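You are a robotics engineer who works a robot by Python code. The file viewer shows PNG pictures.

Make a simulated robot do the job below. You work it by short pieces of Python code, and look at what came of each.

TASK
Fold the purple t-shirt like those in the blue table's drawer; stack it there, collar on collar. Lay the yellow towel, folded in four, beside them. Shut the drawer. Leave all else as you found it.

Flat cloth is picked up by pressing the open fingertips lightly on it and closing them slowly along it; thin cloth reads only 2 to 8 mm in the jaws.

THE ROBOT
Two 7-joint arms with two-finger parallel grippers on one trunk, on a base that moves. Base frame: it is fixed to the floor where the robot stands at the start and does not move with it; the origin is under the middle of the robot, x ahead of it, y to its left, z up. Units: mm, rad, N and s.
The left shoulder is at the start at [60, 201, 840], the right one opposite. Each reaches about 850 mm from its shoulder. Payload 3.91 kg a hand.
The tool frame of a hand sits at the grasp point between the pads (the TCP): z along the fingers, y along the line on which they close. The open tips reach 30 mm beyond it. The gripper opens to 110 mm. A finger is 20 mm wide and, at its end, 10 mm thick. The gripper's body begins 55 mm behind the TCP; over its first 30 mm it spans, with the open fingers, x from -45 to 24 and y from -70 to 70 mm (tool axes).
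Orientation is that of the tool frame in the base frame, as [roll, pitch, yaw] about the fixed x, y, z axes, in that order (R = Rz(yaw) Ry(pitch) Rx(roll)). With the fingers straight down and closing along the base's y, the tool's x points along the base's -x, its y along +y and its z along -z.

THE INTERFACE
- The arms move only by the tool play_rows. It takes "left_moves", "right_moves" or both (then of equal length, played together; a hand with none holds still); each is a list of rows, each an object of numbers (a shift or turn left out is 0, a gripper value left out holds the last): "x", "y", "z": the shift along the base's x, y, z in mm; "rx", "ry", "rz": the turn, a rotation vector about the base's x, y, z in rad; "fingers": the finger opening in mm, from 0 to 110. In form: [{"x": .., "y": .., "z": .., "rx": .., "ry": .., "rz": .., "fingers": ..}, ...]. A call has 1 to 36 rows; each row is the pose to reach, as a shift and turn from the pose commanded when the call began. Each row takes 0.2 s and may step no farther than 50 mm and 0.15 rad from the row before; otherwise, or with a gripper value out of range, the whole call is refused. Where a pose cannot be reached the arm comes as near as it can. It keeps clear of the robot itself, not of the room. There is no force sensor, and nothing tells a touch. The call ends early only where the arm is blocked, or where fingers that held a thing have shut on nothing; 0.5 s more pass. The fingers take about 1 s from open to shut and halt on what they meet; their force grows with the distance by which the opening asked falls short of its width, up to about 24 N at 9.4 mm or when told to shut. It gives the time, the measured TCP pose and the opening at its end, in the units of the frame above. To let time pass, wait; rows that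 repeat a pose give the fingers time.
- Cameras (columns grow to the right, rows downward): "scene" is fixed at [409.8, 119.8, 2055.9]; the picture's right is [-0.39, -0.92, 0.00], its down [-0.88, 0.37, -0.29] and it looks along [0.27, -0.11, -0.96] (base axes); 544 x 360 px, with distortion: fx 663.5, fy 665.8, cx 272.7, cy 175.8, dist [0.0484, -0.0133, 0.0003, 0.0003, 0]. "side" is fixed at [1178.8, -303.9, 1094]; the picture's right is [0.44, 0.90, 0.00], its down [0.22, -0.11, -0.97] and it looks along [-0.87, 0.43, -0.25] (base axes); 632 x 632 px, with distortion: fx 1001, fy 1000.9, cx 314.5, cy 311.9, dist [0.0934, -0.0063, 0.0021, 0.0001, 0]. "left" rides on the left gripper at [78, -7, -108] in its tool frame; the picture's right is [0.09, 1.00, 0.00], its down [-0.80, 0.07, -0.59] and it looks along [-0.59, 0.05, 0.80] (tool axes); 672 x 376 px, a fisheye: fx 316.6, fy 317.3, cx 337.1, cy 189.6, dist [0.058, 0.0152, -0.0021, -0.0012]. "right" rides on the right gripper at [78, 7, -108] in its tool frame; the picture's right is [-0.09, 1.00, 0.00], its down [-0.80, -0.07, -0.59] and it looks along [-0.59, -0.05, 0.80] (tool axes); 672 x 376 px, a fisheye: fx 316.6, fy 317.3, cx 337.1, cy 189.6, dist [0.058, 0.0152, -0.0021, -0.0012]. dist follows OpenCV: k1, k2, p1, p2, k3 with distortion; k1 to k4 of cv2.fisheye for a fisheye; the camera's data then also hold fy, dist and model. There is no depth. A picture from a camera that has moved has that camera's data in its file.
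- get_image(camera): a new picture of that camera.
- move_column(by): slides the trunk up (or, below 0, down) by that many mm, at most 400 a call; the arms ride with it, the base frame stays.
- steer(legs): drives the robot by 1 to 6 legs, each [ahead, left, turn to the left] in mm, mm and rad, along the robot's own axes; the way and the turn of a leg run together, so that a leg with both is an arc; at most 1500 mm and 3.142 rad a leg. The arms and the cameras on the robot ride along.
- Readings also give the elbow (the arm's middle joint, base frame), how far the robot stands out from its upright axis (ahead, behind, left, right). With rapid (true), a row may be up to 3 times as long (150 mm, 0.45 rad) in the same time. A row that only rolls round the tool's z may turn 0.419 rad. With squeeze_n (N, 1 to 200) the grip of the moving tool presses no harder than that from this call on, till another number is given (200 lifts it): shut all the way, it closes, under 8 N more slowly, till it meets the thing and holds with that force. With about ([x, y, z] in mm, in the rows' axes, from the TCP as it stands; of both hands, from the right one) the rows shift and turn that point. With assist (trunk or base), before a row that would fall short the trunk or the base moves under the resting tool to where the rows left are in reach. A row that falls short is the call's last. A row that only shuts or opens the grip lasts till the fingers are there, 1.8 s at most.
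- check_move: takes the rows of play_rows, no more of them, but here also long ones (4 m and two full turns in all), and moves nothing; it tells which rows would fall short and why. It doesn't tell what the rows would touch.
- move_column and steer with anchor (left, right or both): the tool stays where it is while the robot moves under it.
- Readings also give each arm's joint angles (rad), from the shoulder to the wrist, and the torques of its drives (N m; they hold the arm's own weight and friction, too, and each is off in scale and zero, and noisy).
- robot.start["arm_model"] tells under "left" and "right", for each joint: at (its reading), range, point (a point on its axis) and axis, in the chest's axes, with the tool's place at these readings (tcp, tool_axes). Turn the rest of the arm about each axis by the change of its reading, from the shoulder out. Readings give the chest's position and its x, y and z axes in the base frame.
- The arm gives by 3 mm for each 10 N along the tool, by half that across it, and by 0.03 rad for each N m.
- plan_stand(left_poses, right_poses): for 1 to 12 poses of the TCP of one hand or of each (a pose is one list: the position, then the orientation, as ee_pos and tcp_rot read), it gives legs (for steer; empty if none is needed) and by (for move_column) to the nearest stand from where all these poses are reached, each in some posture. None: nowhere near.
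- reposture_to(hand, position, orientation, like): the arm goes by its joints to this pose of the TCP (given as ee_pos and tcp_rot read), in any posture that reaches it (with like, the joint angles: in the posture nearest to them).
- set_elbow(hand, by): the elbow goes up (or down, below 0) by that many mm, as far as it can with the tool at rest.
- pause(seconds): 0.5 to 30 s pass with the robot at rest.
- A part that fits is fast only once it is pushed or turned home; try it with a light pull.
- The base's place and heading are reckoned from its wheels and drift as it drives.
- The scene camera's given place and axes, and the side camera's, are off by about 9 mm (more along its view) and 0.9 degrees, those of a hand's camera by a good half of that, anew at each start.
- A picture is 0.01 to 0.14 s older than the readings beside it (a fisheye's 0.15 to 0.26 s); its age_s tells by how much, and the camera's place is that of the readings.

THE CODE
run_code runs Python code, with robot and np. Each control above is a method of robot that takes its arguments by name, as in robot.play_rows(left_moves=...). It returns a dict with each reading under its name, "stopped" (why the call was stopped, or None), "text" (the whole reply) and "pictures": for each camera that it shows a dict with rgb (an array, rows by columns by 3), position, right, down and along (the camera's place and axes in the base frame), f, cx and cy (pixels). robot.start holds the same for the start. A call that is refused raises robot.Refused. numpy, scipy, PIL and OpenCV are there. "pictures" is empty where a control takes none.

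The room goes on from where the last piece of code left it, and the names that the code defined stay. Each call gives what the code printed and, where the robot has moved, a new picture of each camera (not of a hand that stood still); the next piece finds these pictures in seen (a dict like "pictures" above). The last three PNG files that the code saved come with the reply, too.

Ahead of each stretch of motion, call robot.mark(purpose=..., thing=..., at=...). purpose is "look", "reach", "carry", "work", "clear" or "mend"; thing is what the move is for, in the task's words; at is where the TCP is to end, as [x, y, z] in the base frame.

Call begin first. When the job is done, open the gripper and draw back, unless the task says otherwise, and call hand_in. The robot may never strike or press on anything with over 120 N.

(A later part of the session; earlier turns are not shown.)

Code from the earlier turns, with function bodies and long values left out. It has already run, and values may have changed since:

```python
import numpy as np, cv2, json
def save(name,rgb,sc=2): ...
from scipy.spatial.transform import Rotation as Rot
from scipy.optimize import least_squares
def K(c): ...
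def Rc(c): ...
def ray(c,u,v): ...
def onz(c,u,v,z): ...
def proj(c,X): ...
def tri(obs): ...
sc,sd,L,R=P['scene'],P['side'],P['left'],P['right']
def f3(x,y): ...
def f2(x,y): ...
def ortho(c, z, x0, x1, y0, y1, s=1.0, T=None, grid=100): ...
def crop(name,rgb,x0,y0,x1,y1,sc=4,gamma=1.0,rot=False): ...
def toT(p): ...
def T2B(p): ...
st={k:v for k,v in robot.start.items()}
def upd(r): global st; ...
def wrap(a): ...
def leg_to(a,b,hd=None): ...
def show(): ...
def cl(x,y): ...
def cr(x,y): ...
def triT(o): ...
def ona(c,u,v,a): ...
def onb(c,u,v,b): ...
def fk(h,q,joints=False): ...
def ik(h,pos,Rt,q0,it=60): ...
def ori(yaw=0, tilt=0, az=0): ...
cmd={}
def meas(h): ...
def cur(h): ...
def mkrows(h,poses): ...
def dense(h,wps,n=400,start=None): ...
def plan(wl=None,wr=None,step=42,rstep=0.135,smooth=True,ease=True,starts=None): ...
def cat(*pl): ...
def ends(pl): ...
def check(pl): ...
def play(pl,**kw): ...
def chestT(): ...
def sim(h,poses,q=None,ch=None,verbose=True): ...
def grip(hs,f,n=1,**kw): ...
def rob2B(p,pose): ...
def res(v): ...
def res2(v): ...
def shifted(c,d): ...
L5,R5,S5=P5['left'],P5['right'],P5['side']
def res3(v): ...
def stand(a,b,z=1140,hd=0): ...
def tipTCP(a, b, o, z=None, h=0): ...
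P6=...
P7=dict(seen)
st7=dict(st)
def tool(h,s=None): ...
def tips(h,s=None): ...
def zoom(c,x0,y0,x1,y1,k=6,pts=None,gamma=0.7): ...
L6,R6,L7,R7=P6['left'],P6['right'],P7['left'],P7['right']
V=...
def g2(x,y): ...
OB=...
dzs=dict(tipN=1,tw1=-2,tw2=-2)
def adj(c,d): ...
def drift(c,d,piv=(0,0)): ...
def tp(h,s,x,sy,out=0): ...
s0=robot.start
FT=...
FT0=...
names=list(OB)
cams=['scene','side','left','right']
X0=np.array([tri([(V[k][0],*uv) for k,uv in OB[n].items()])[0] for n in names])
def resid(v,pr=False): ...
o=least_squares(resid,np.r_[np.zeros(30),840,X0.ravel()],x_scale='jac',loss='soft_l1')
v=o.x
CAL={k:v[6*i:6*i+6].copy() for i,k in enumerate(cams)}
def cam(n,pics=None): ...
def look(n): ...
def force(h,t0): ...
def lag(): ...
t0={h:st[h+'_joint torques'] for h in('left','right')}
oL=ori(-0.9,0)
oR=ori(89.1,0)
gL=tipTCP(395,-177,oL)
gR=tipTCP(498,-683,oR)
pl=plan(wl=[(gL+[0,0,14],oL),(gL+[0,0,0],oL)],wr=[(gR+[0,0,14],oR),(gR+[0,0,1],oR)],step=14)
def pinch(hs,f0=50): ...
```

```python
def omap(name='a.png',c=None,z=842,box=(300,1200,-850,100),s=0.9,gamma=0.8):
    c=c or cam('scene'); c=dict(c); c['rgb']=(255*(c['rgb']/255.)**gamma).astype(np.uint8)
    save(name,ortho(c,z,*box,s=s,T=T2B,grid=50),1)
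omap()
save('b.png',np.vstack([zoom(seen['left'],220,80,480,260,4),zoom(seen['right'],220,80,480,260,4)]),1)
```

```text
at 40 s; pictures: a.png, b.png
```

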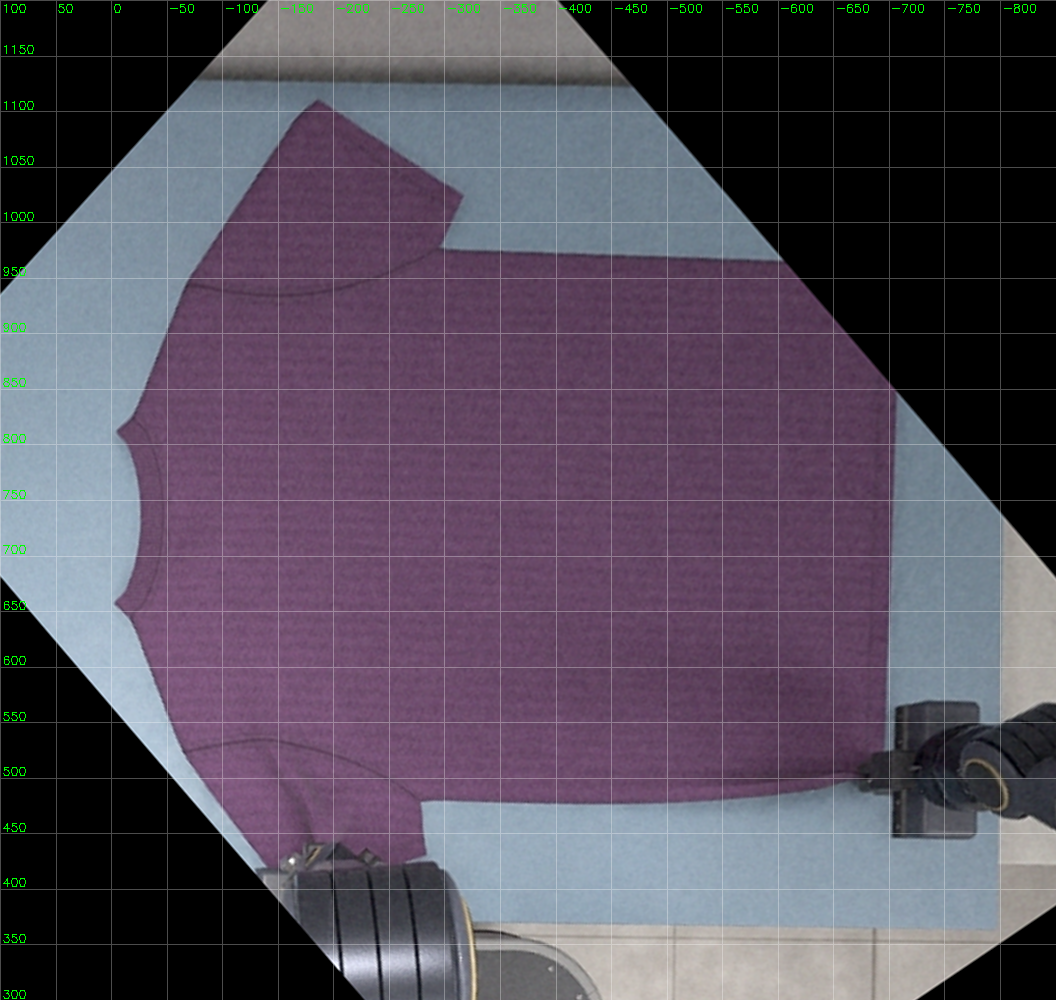

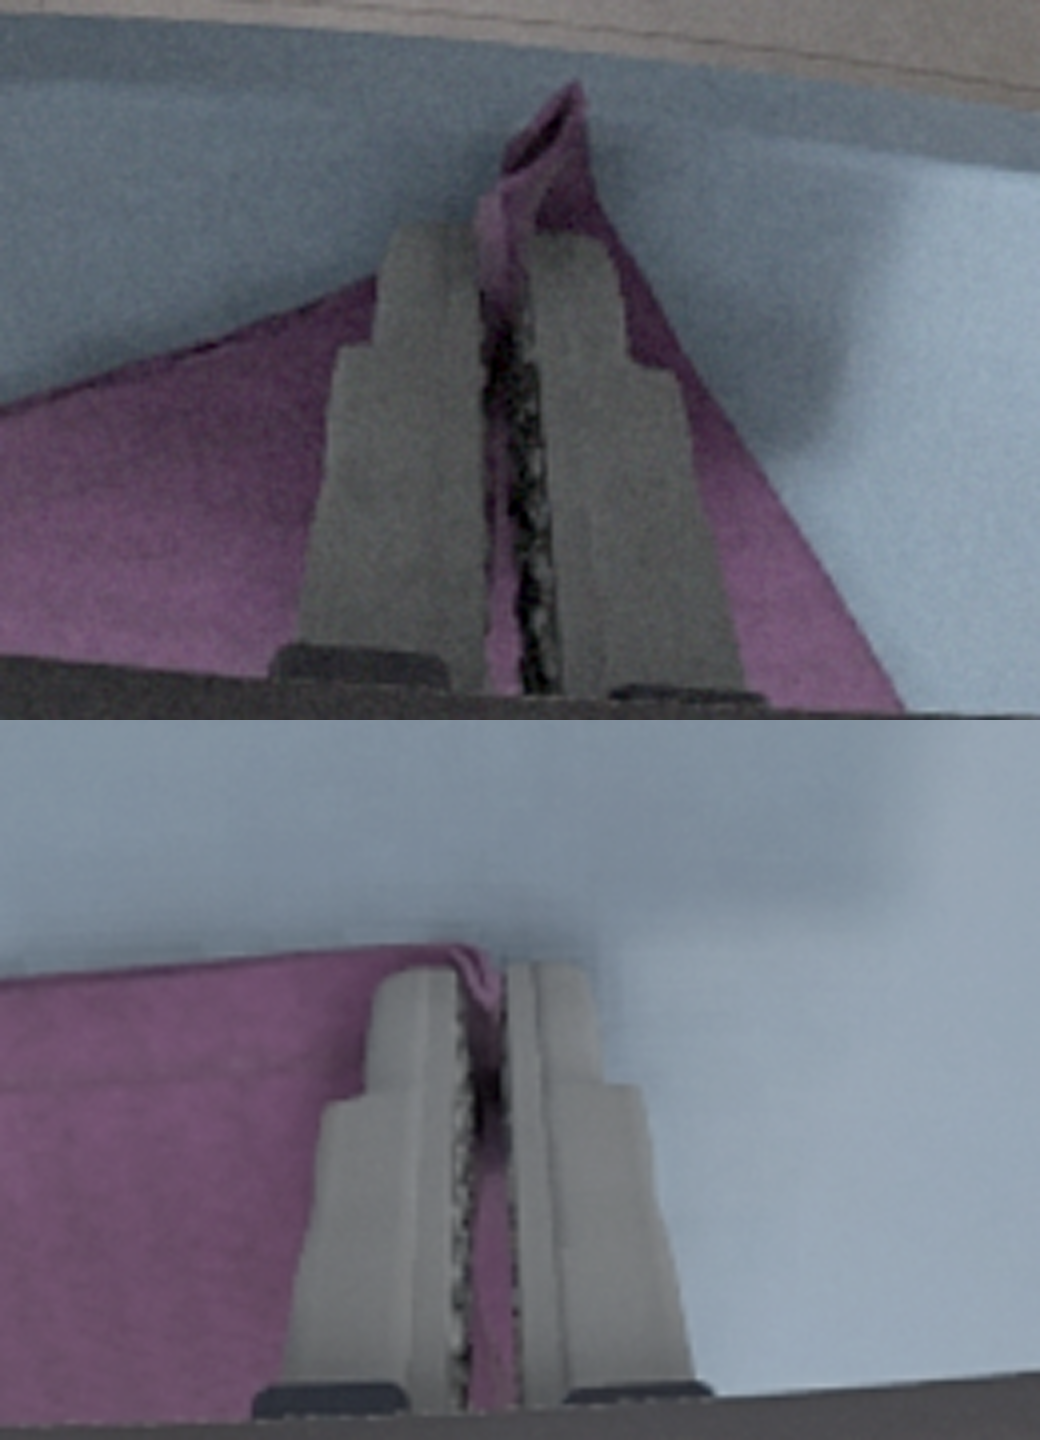

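```python
ZS=842
def at(a,b,z,o): return np.array([a,b,z],float)-30*o.as_matrix()[:,2]
def tip(h):
    p,o=meas(h); return (p+30*o.as_matrix()[:,2]).round(1)
def oLt(t): return ori(-1.7,t,178.3)
def oRt(t): return ori(88.3,t,178.3)
robot.mark(purpose='work',thing='the purple t-shirt, near side fold',at=list(T2B(at(790,-189,857,oLt(45)))))
pl=plan(wl=[(at(402,-179,ZS+35,oLt(4)),oLt(4)),(at(425,-182,ZS+88,oLt(12)),oLt(12)),(at(461,-186,ZS+130,oLt(20)),oLt(20))],
        wr=[(at(506,-683,ZS+24,oRt(4)),oRt(4)),(at(540,-682,ZS+56,oRt(12)),oRt(12)),(at(588,-681,ZS+68,oRt(20)),oRt(20))],step=24)
rc=check(pl)
if 'every row' in rc['text']: r=play(pl); lag()
```

```text
8 rows: every row is in reach
left cmd [ 471.3 -186.3 1000.2] lag [-0.3 -2.   0.5] gap 4.1 tq [-4.24, -11.06, 3.29, -3.4, 0.07, 0.32, 0.04]
right cmd [ 598.3 -681.3  938.2] lag [-0.  -0.6 -0.9] gap 4.3 tq [-5.13, -18.85, 2.2, -6.4, 0.05, 0.27, 0.01]
at 43 s; pictures: scene, right, left, side
```

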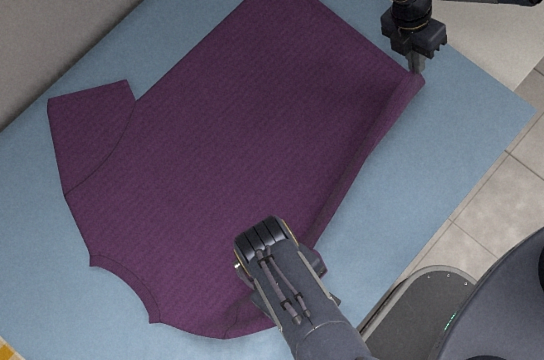

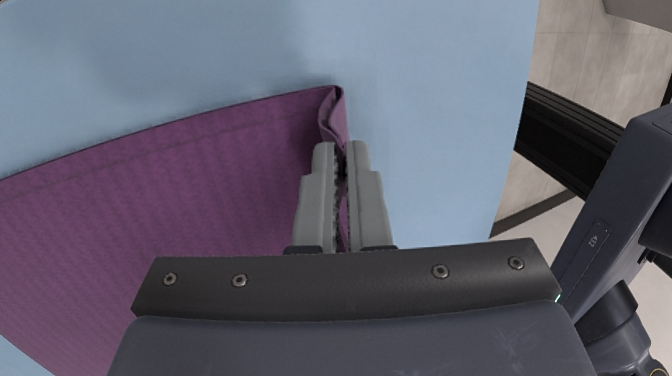

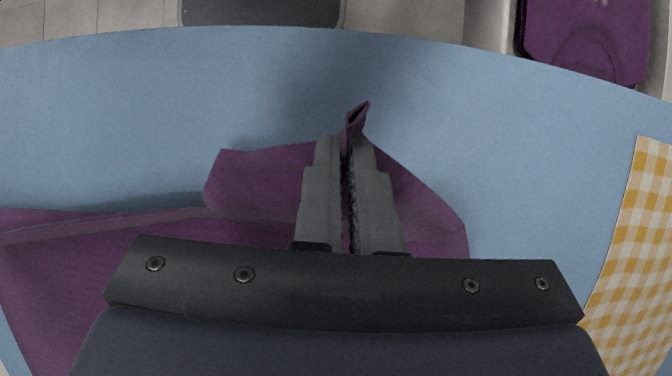

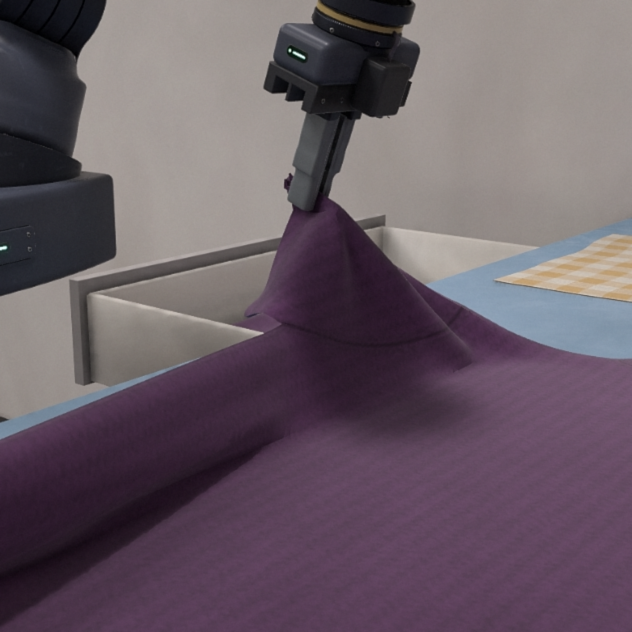

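```python
r=upd(robot.steer(legs=[leg_to(351,-396)],anchor='right')); cmd.clear(); show(); print(tip('left'),tip('right'))
```

```text
t 52.0 base [ 353.7 -399.3] hd 0.007 chest z 1140.2 out [510.0, 290.0, 360.0, 430.0]
left [ 742.6 -189.9 1000.2] z [-0.34  0.01 -0.94] y [0.03 1.   0.  ] gap 4.1 elb [ 601. -104. 1408.] q [-0.028, 0.578, 0.016, 1.831, -0.368, 1.141, 0.297]
right [ 604.3 -681.3  937.2] z [-0.34  0.01 -0.94] y [-0.94  0.03  0.34] gap 4.3 elb [ 550. -759. 1408.] q [0.419, 0.436, 0.115, 2.299, -0.675, 0.784, -1.211]
[ 732.4 -189.6  972. ] [ 594.1 -680.9  909. ]
at 52 s; pictures: scene, right, left, side
```

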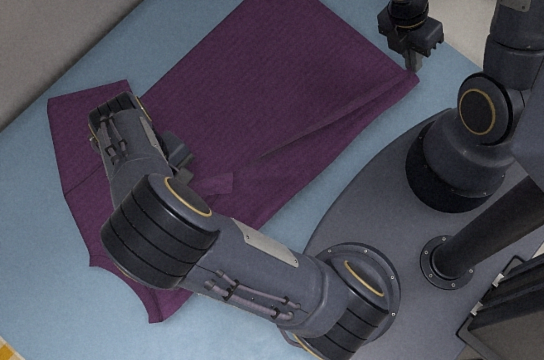

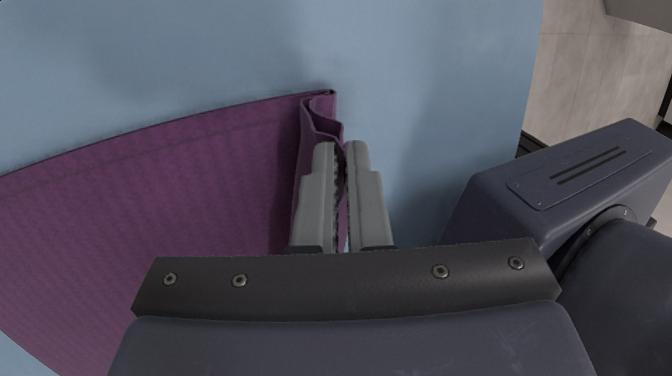

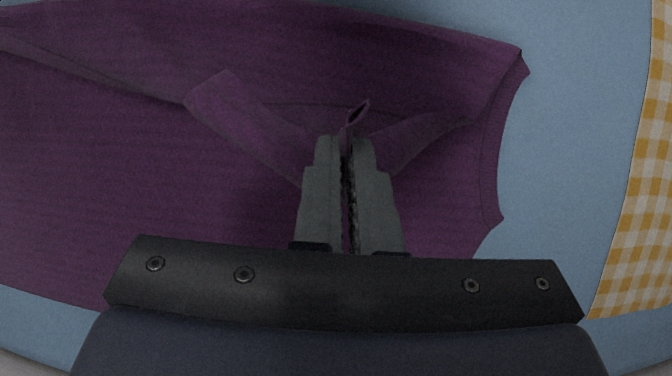

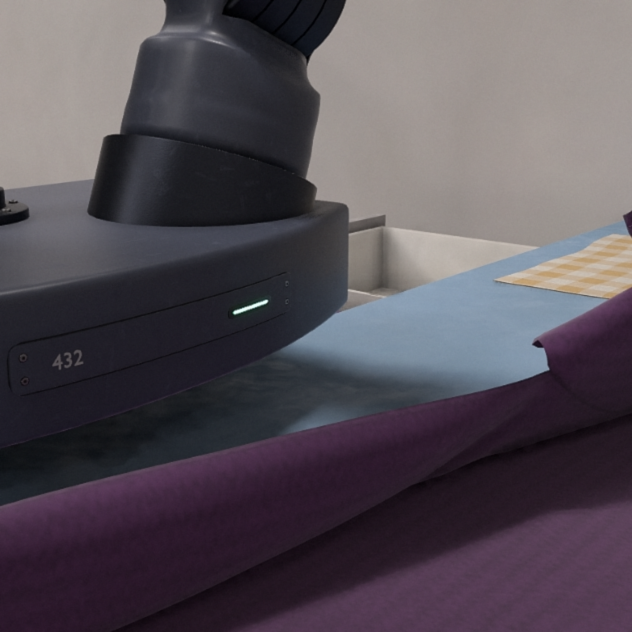

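```python
omap(); omap('b.png',cam('left'),box=(450,1000,-650,100),s=0.7,gamma=0.6)
```

```text
at 52 s; pictures: a.png, b.png
```

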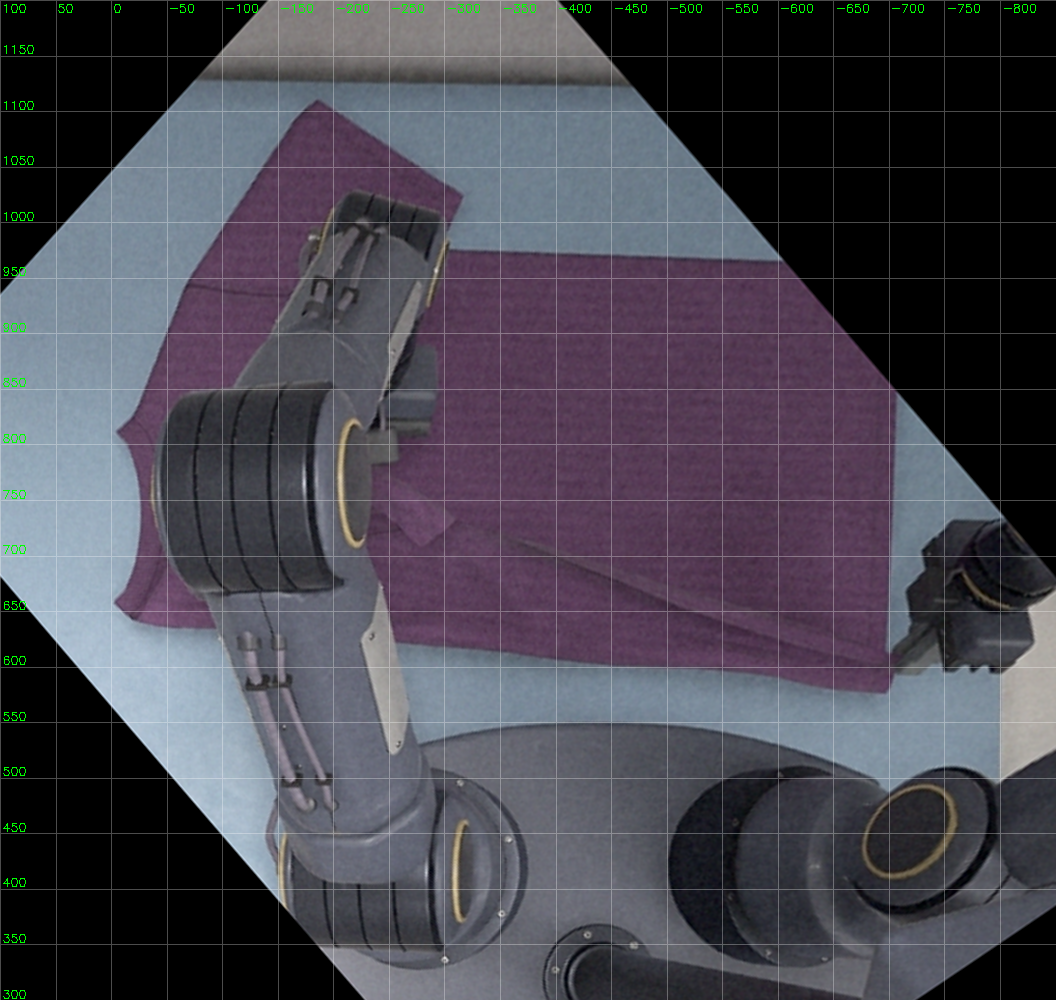

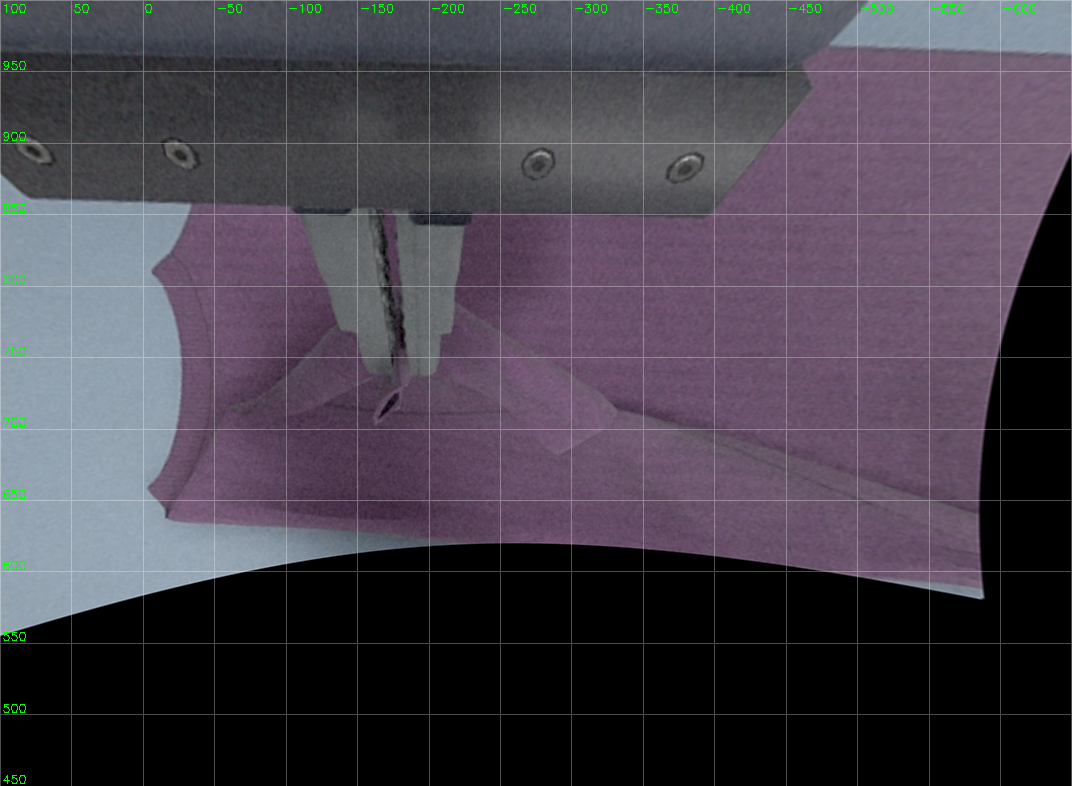

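```python
robot.mark(purpose='mend',thing='the purple t-shirt, near side fold',at=list(T2B(at(590,-180,ZS+192,oLt(20)))))
pl=plan(wl=[(at(680,-185,ZS+178,oLt(20)),oLt(20)),(at(622,-181,ZS+222,oLt(20)),oLt(20)),(at(590,-180,ZS+212,oLt(20)),oLt(20)),(at(572,-180,ZS+182,oLt(20)),oLt(20))],
        wr=[(at(590,-680,ZS+70,oRt(20)),oRt(20)),(at(584,-679,ZS+74,oRt(20)),oRt(20)),(at(578,-679,ZS+74,oRt(20)),oRt(20)),(at(574,-679,ZS+72,oRt(20)),oRt(20))],step=26)
rc=check(pl)
if 'every row' in rc['text']: r=play(pl); lag()
omap(c=look('scene')); omap('b.png',look('left'),box=(450,1000,-650,100),s=0.7,gamma=0.6)
```

```text
10 rows: every row is in reach
left cmd [ 582.3 -180.3 1052.2] lag [-0.8 -0.1  0.8] gap 4.1 tq [-1.66, -4.08, 2.79, -3.11, 0.04, 0.28, 0.0]
right cmd [ 584.3 -679.3  942.2] lag [-0.8 -0.2 -0.3] gap 4.3 tq [-2.33, -9.59, 1.19, -2.25, 0.14, 0.34, 0.04]
at 56 s; pictures: scene, right, left, side, a.png, b.png
```

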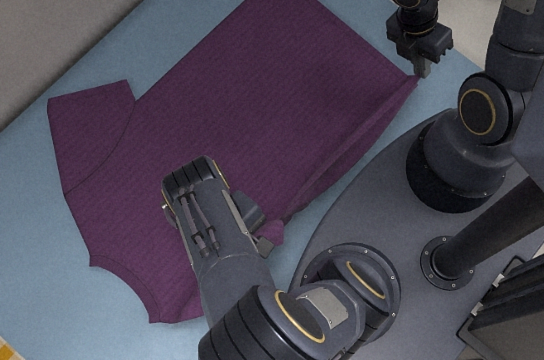

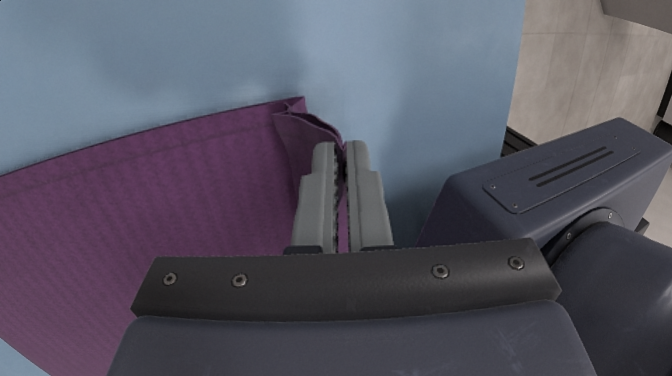

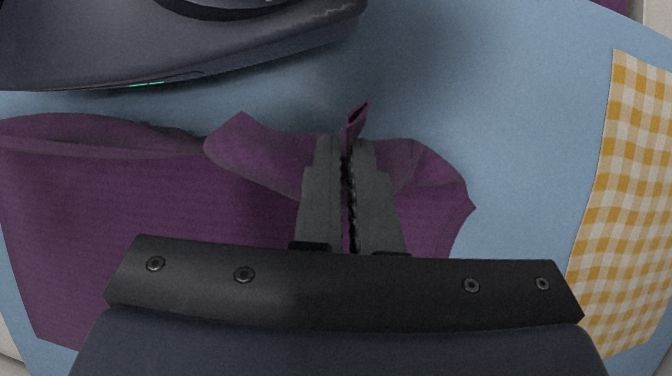

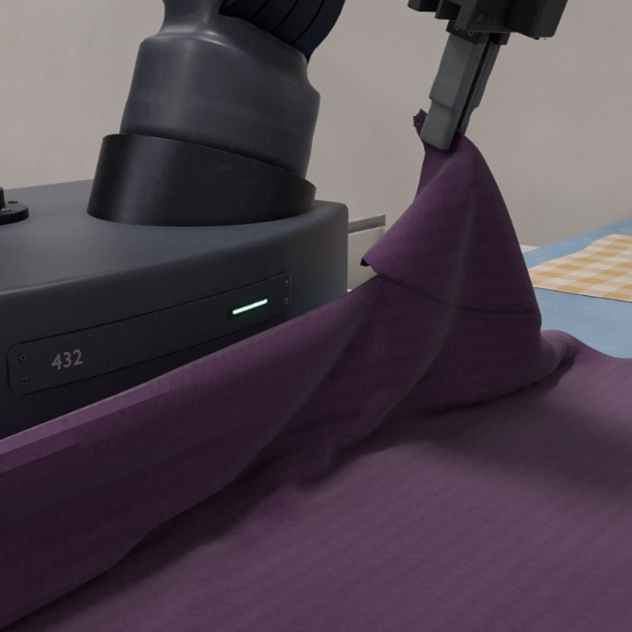

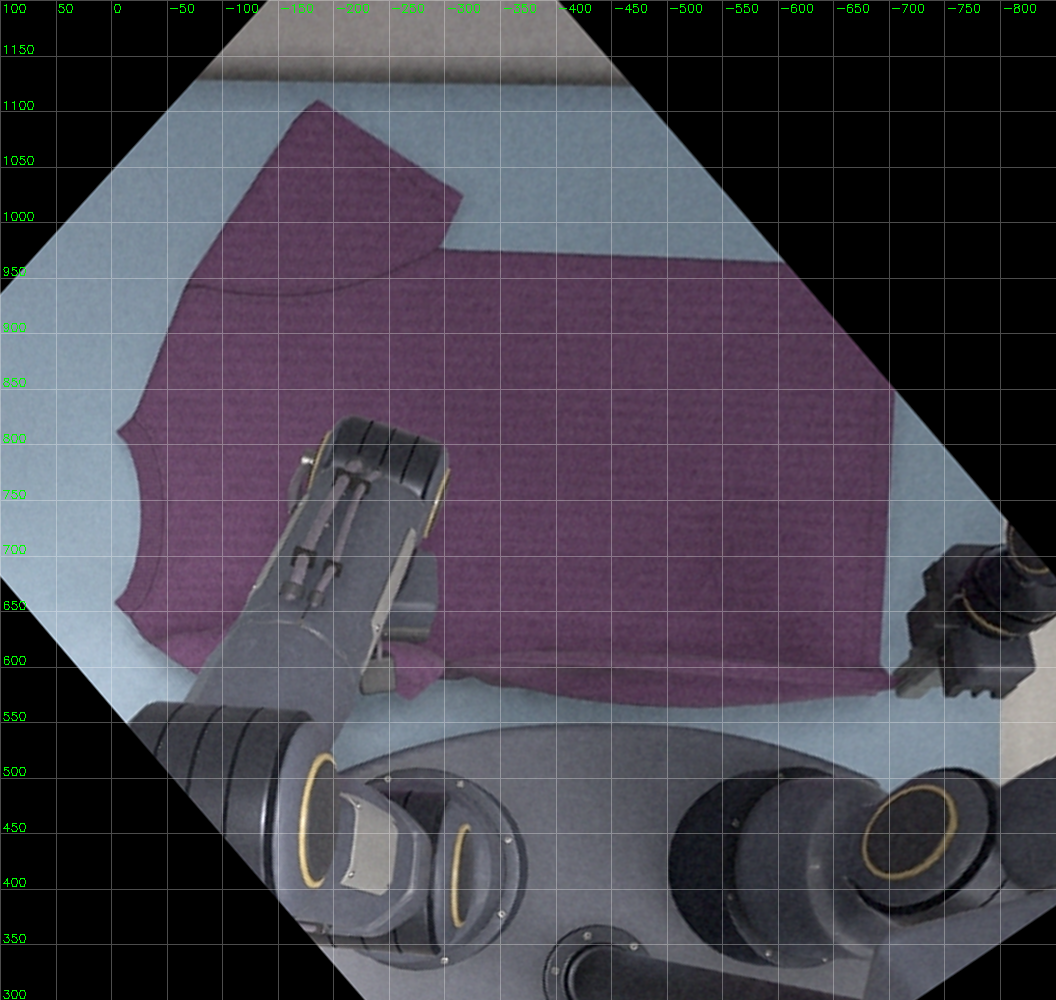

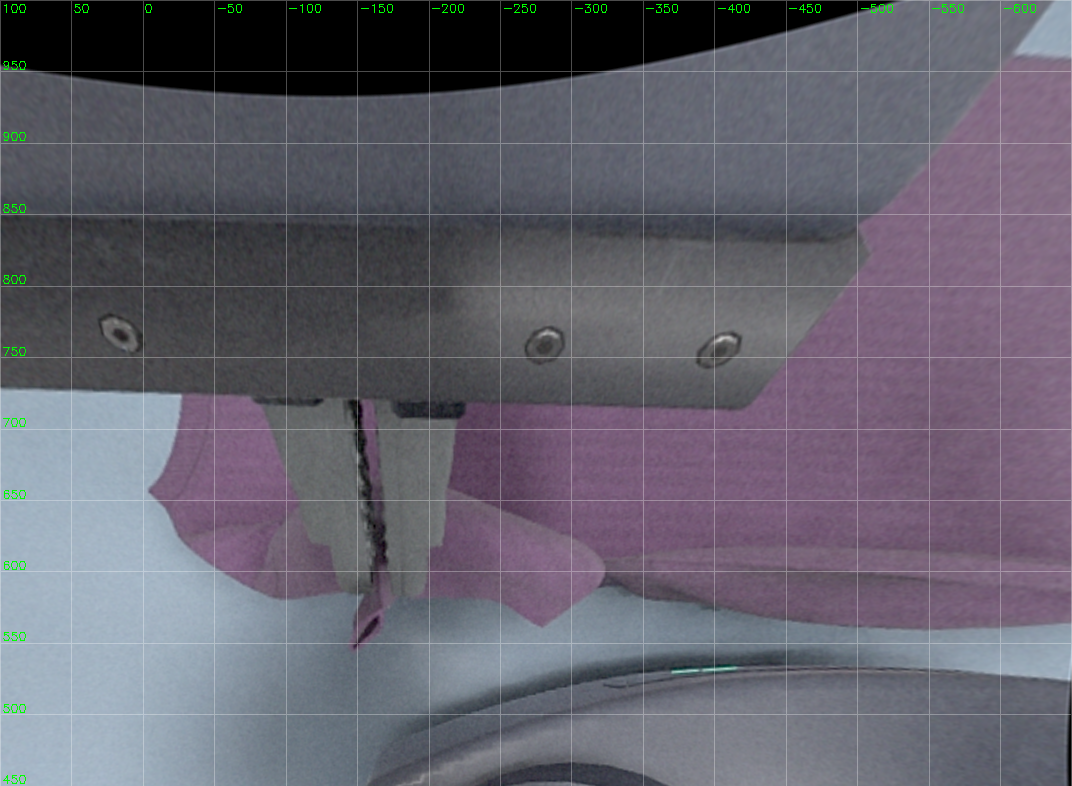

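```python
robot.mark(purpose='work',thing='the purple t-shirt, near side fold',at=list(T2B(at(783,-182,ZS+15,oLt(42)))))
pl=plan(wl=[(at(680,-181,ZS+102,oLt(32)),oLt(32)),(at(783,-182,ZS+15,oLt(42)),oLt(42))],
        wr=[(at(612,-682,ZS+46,oRt(24)),oRt(24)),(at(652,-686,ZS+13,oRt(28)),oRt(28))],step=26)
rc=check(pl)
if 'every row' in rc['text']: r=play(pl); lag()
omap(c=look('scene')); omap('b.png',look('left'),box=(450,1000,-650,100),s=0.7,gamma=0.6)
```

```text
12 rows: every row is in reach
left cmd [ 803.1 -182.6  879.3] lag [-1.2  0.2  0.3] gap 4.3 tq [-6.25, -16.62, 2.72, -2.97, 0.05, 0.25, 0.04]
right cmd [ 666.1 -686.4  881.5] lag [-0.9  0.3 -0.4] gap 4.3 tq [-3.47, -14.62, 1.55, -1.99, 0.09, 0.39, -0.02]
at 59 s; pictures: scene, right, left, side, a.png, b.png
```

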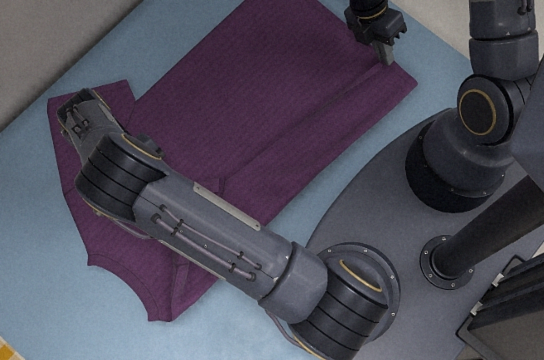

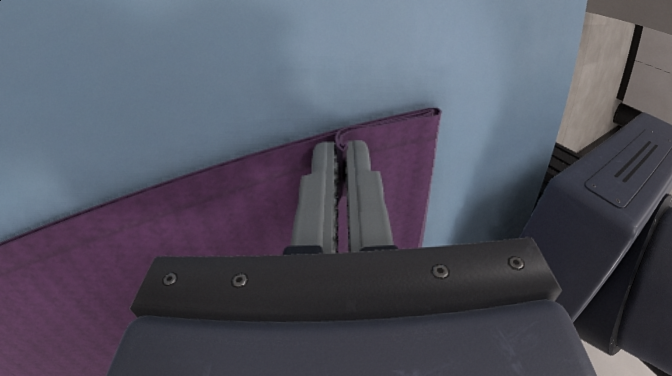

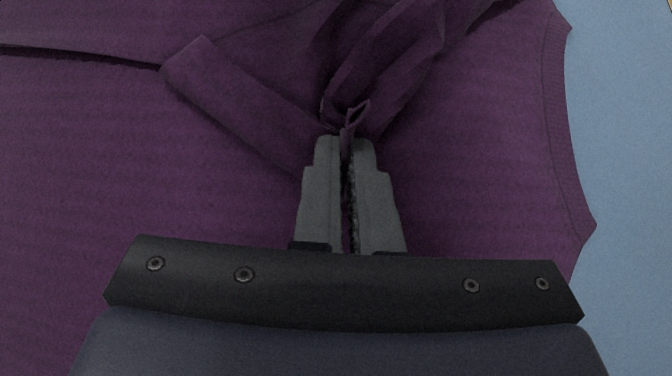

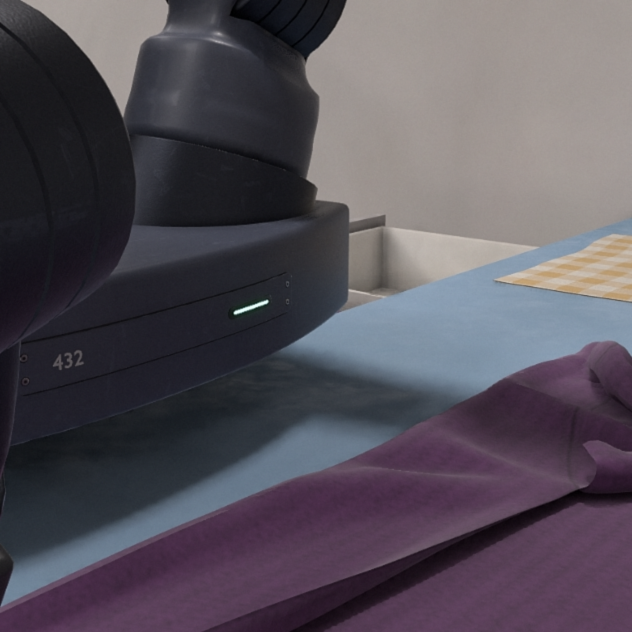

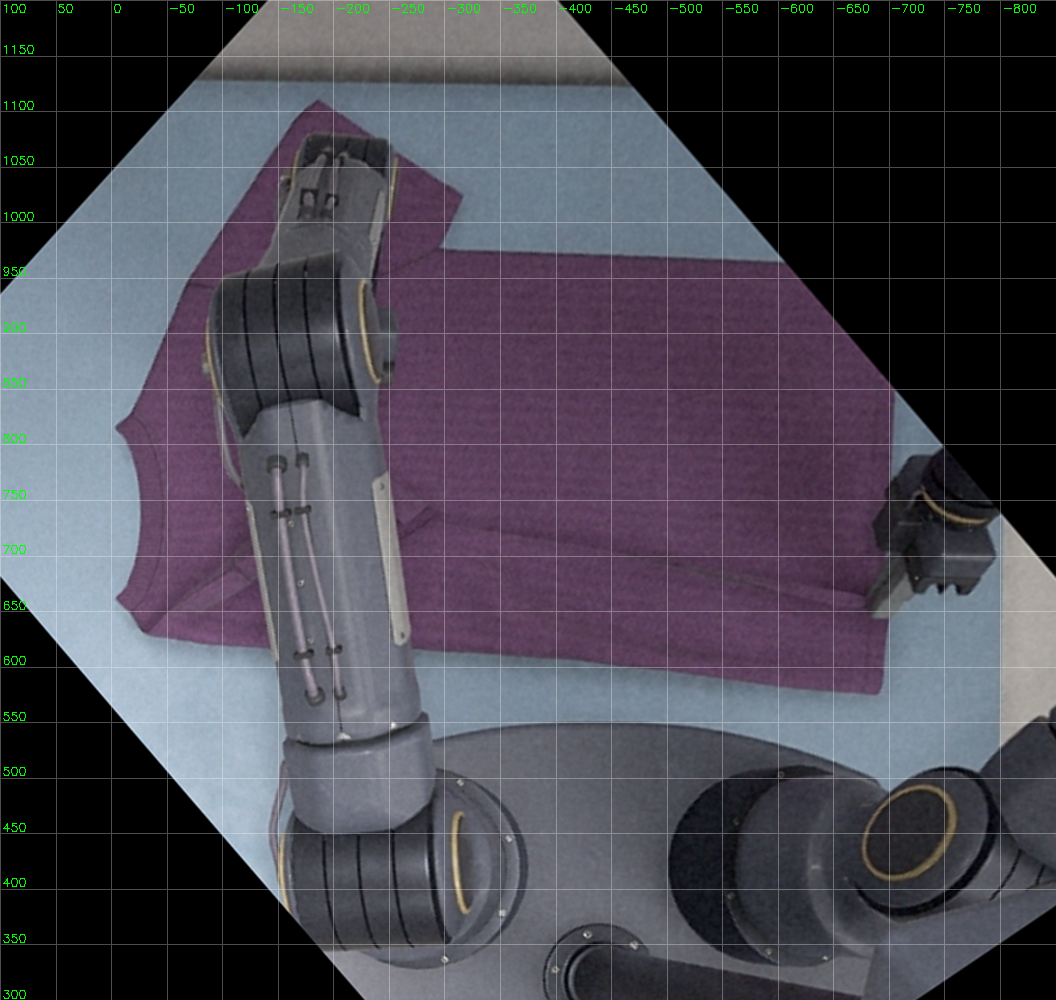

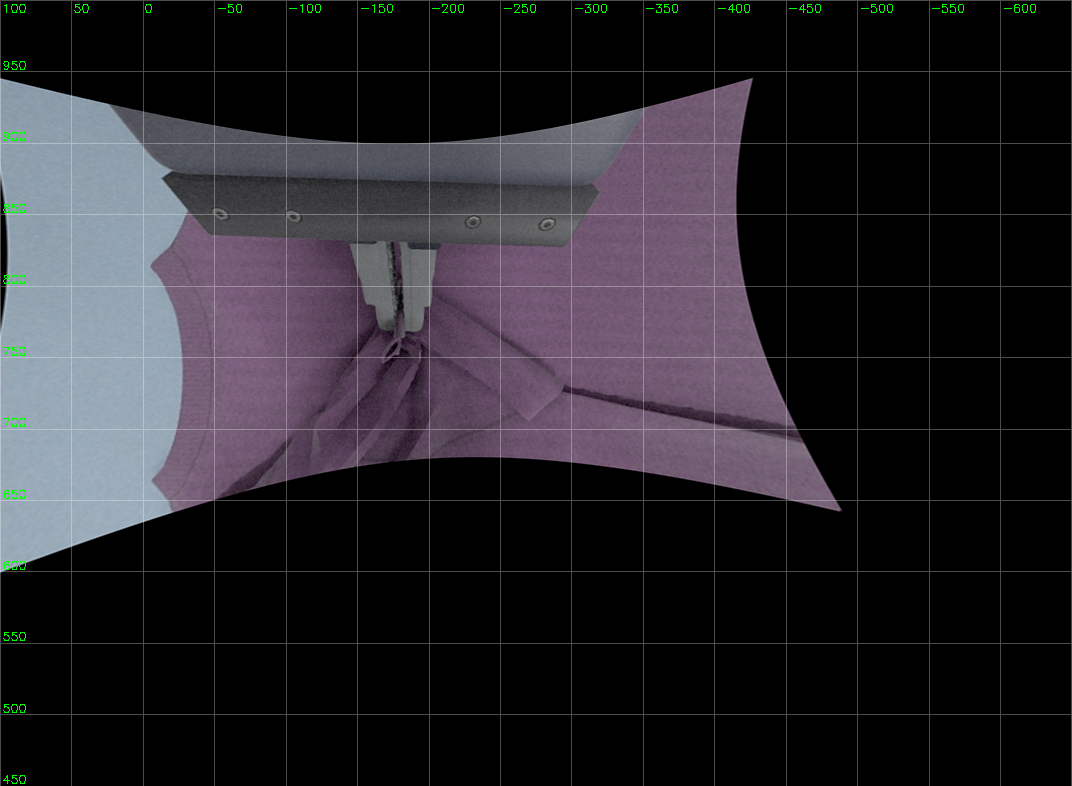

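```python
save('a.png',zoom(seen['left'],120,0,620,240,3,gamma=0.55),1)
save('b.png',zoom(seen['side'],300,300,632,632,3,gamma=0.7),1)
```

```text
at 59 s; pictures: a.png, b.png
```

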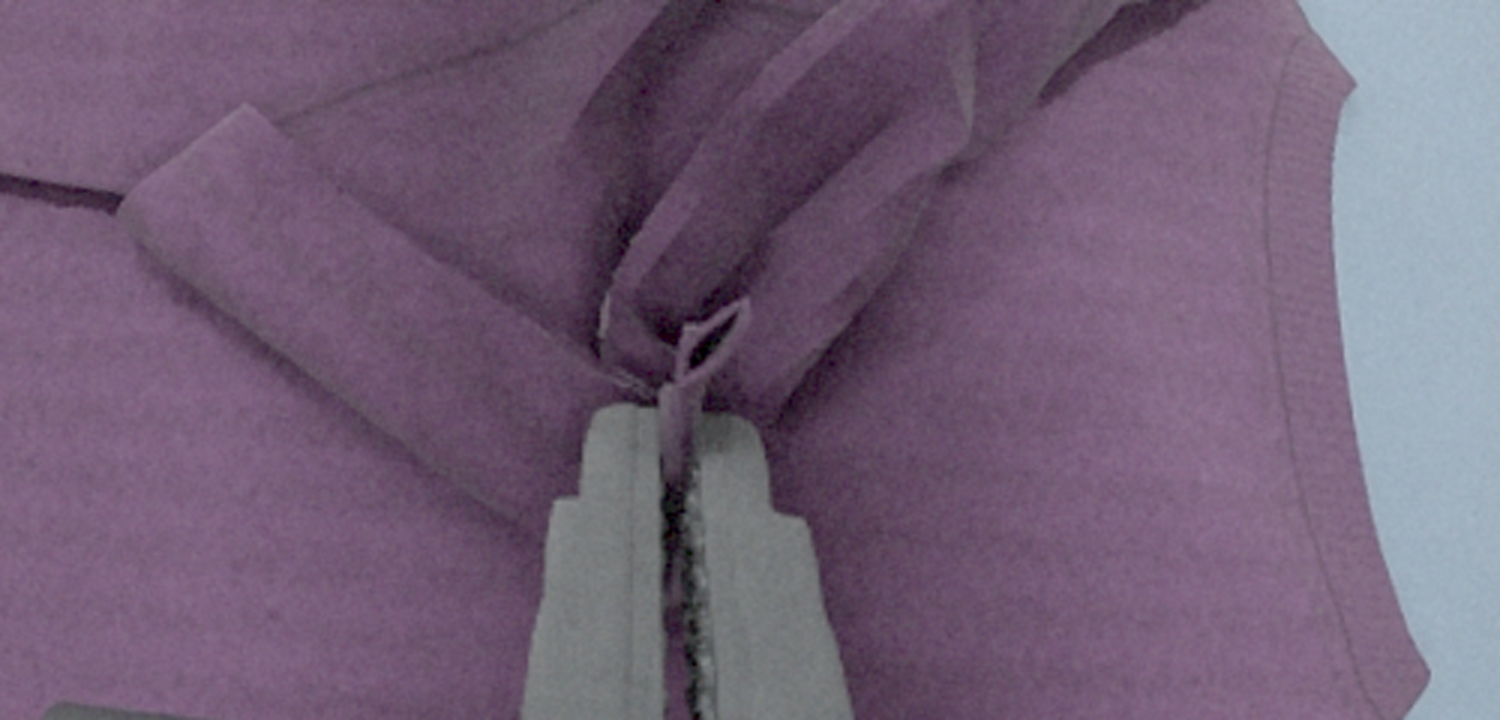

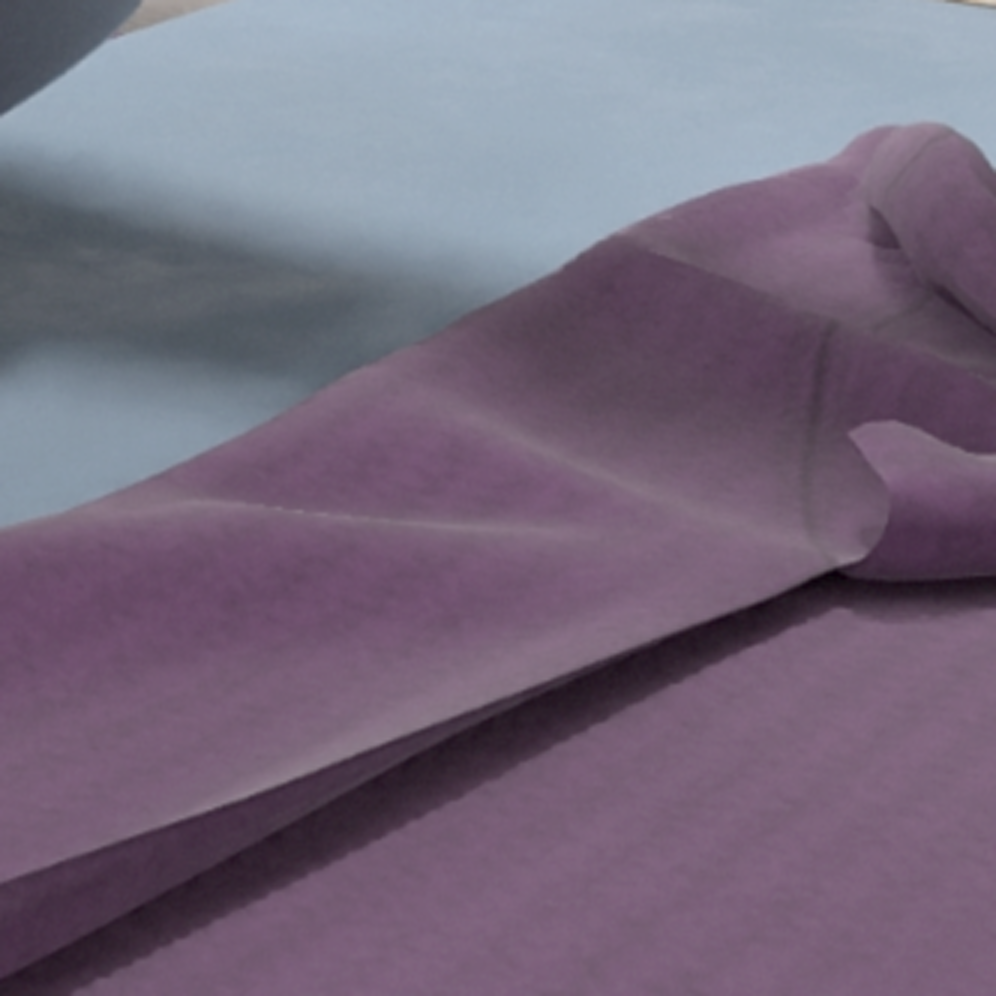

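```python
robot.mark(purpose='clear',thing='the purple t-shirt',at=list(T2B(at(900,-185,ZS+110,oLt(10)))))
pL,o1=cur('left'); pR,o2=cur('right')
pl={'left':[(pL,o1,20),(pL,o1,36),(pL,o1,50),(pL,o1,50)],'right':[(pR,o2,14),(pR+[0,0,1],o2,22),(pR+[0,0,2],o2,30),(pR+[0,0,2],o2,30)]}
pl=cat(pl,plan(wl=[(at(825,-183,ZS+22,oLt(36)),oLt(36)),(at(900,-185,ZS+130,oLt(0)),oLt(0),50)],wr=[(at(700,-686,ZS+20,oRt(24)),oRt(24)),(at(830,-692,ZS+110,oRt(0)),oRt(0),44)],step=26,starts=ends(pl)))
rc=check(pl)
if 'every row' in rc['text']: r=play(pl); lag()
omap(c=look('scene')); omap('b.png',look('left'),box=(550,1200,-650,100),s=0.7,gamma=0.6)
```

```text
13 rows: every row is in reach
left cmd [ 900. -185. 1002.] lag [-1.1  0.1  0.4] gap 50.2 tq [-5.52, -14.87, 2.97, -4.49, -0.01, -0.07, 0.01]
right cmd [ 830. -692.  982.] lag [-0.4 -0.5  0. ] gap 44.4 tq [-4.07, -14.71, 2.45, -6.25, -0.01, 0.02, 0.0]
at 67 s; pictures: scene, right, left, side, a.png, b.png
```

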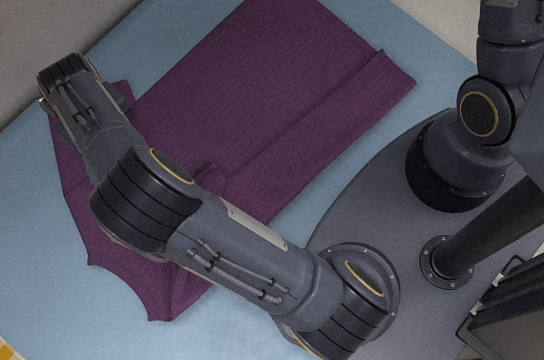

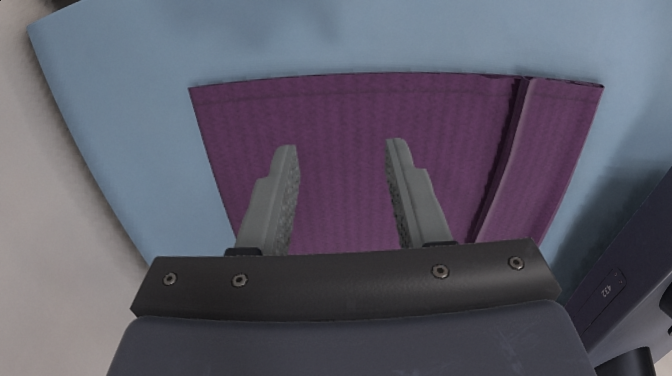

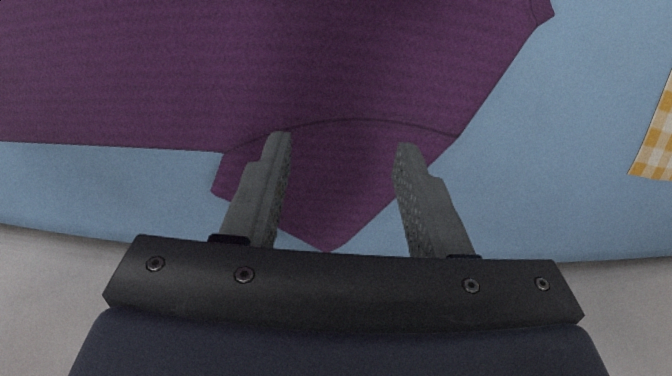

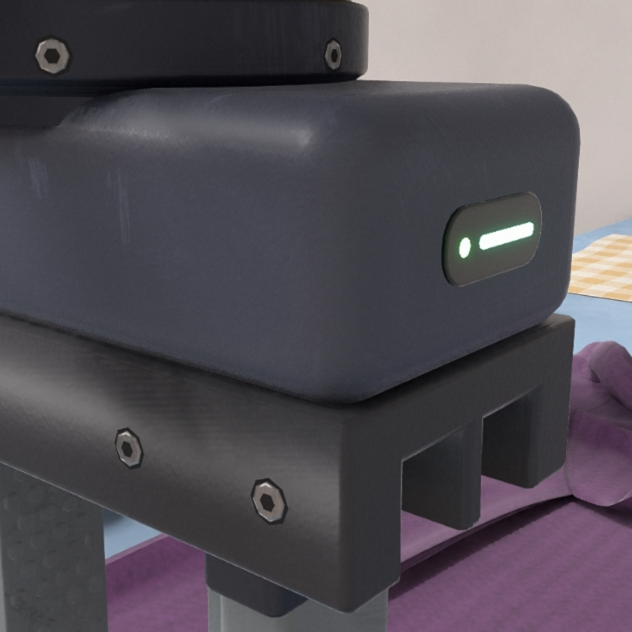

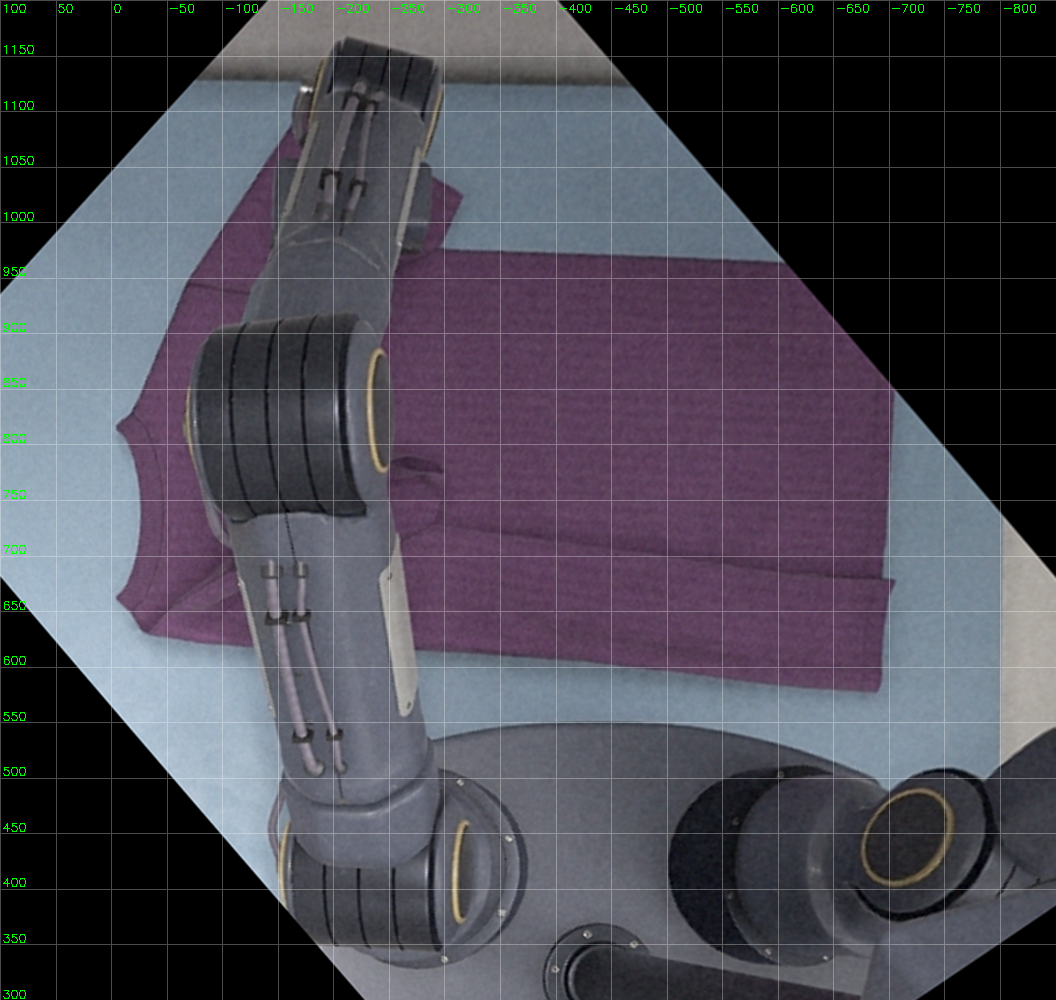

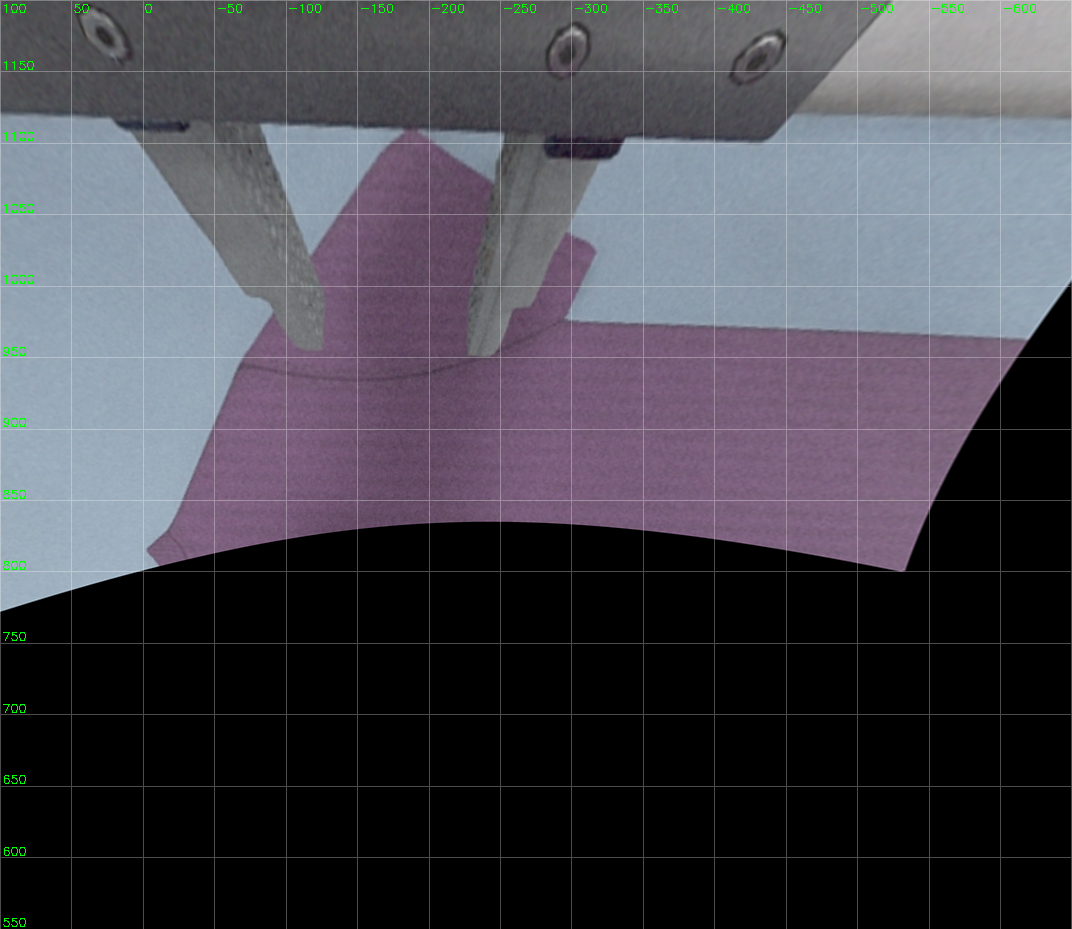

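```python
robot.mark(purpose='mend',thing='the purple t-shirt, ridge at the near shoulder',at=list(T2B(at(665,-110,ZS+110,oLt(12)))))
pl=plan(wl=[(at(665,-110,ZS+110,oLt(12)),oLt(12),60)])
rc=check(pl)
if 'every row' in rc['text']: r=play(pl); lag()
L8=look('left'); omap('b.png',L8,box=(550,950,-450,100),s=0.45,gamma=0.6); S8=look('side'); save('c.png',zoom(S8,480,280,632,600,4),1)
```

```text
7 rows: every row is in reach
left cmd [ 671.2 -110.2  981.3] lag [-1.6  0.7  0.7] gap 60.3 tq [-3.57, -8.1, 2.7, -3.31, 0.06, 0.36, 0.08]
right cmd [ 830. -692.  982.] lag [-0.2 -0.4 -0.1] gap 44.4 tq [-3.96, -15.55, 2.56, -5.92, 0.03, -0.03, 0.03]
at 69 s; pictures: scene, left, side, b.png, c.png
```

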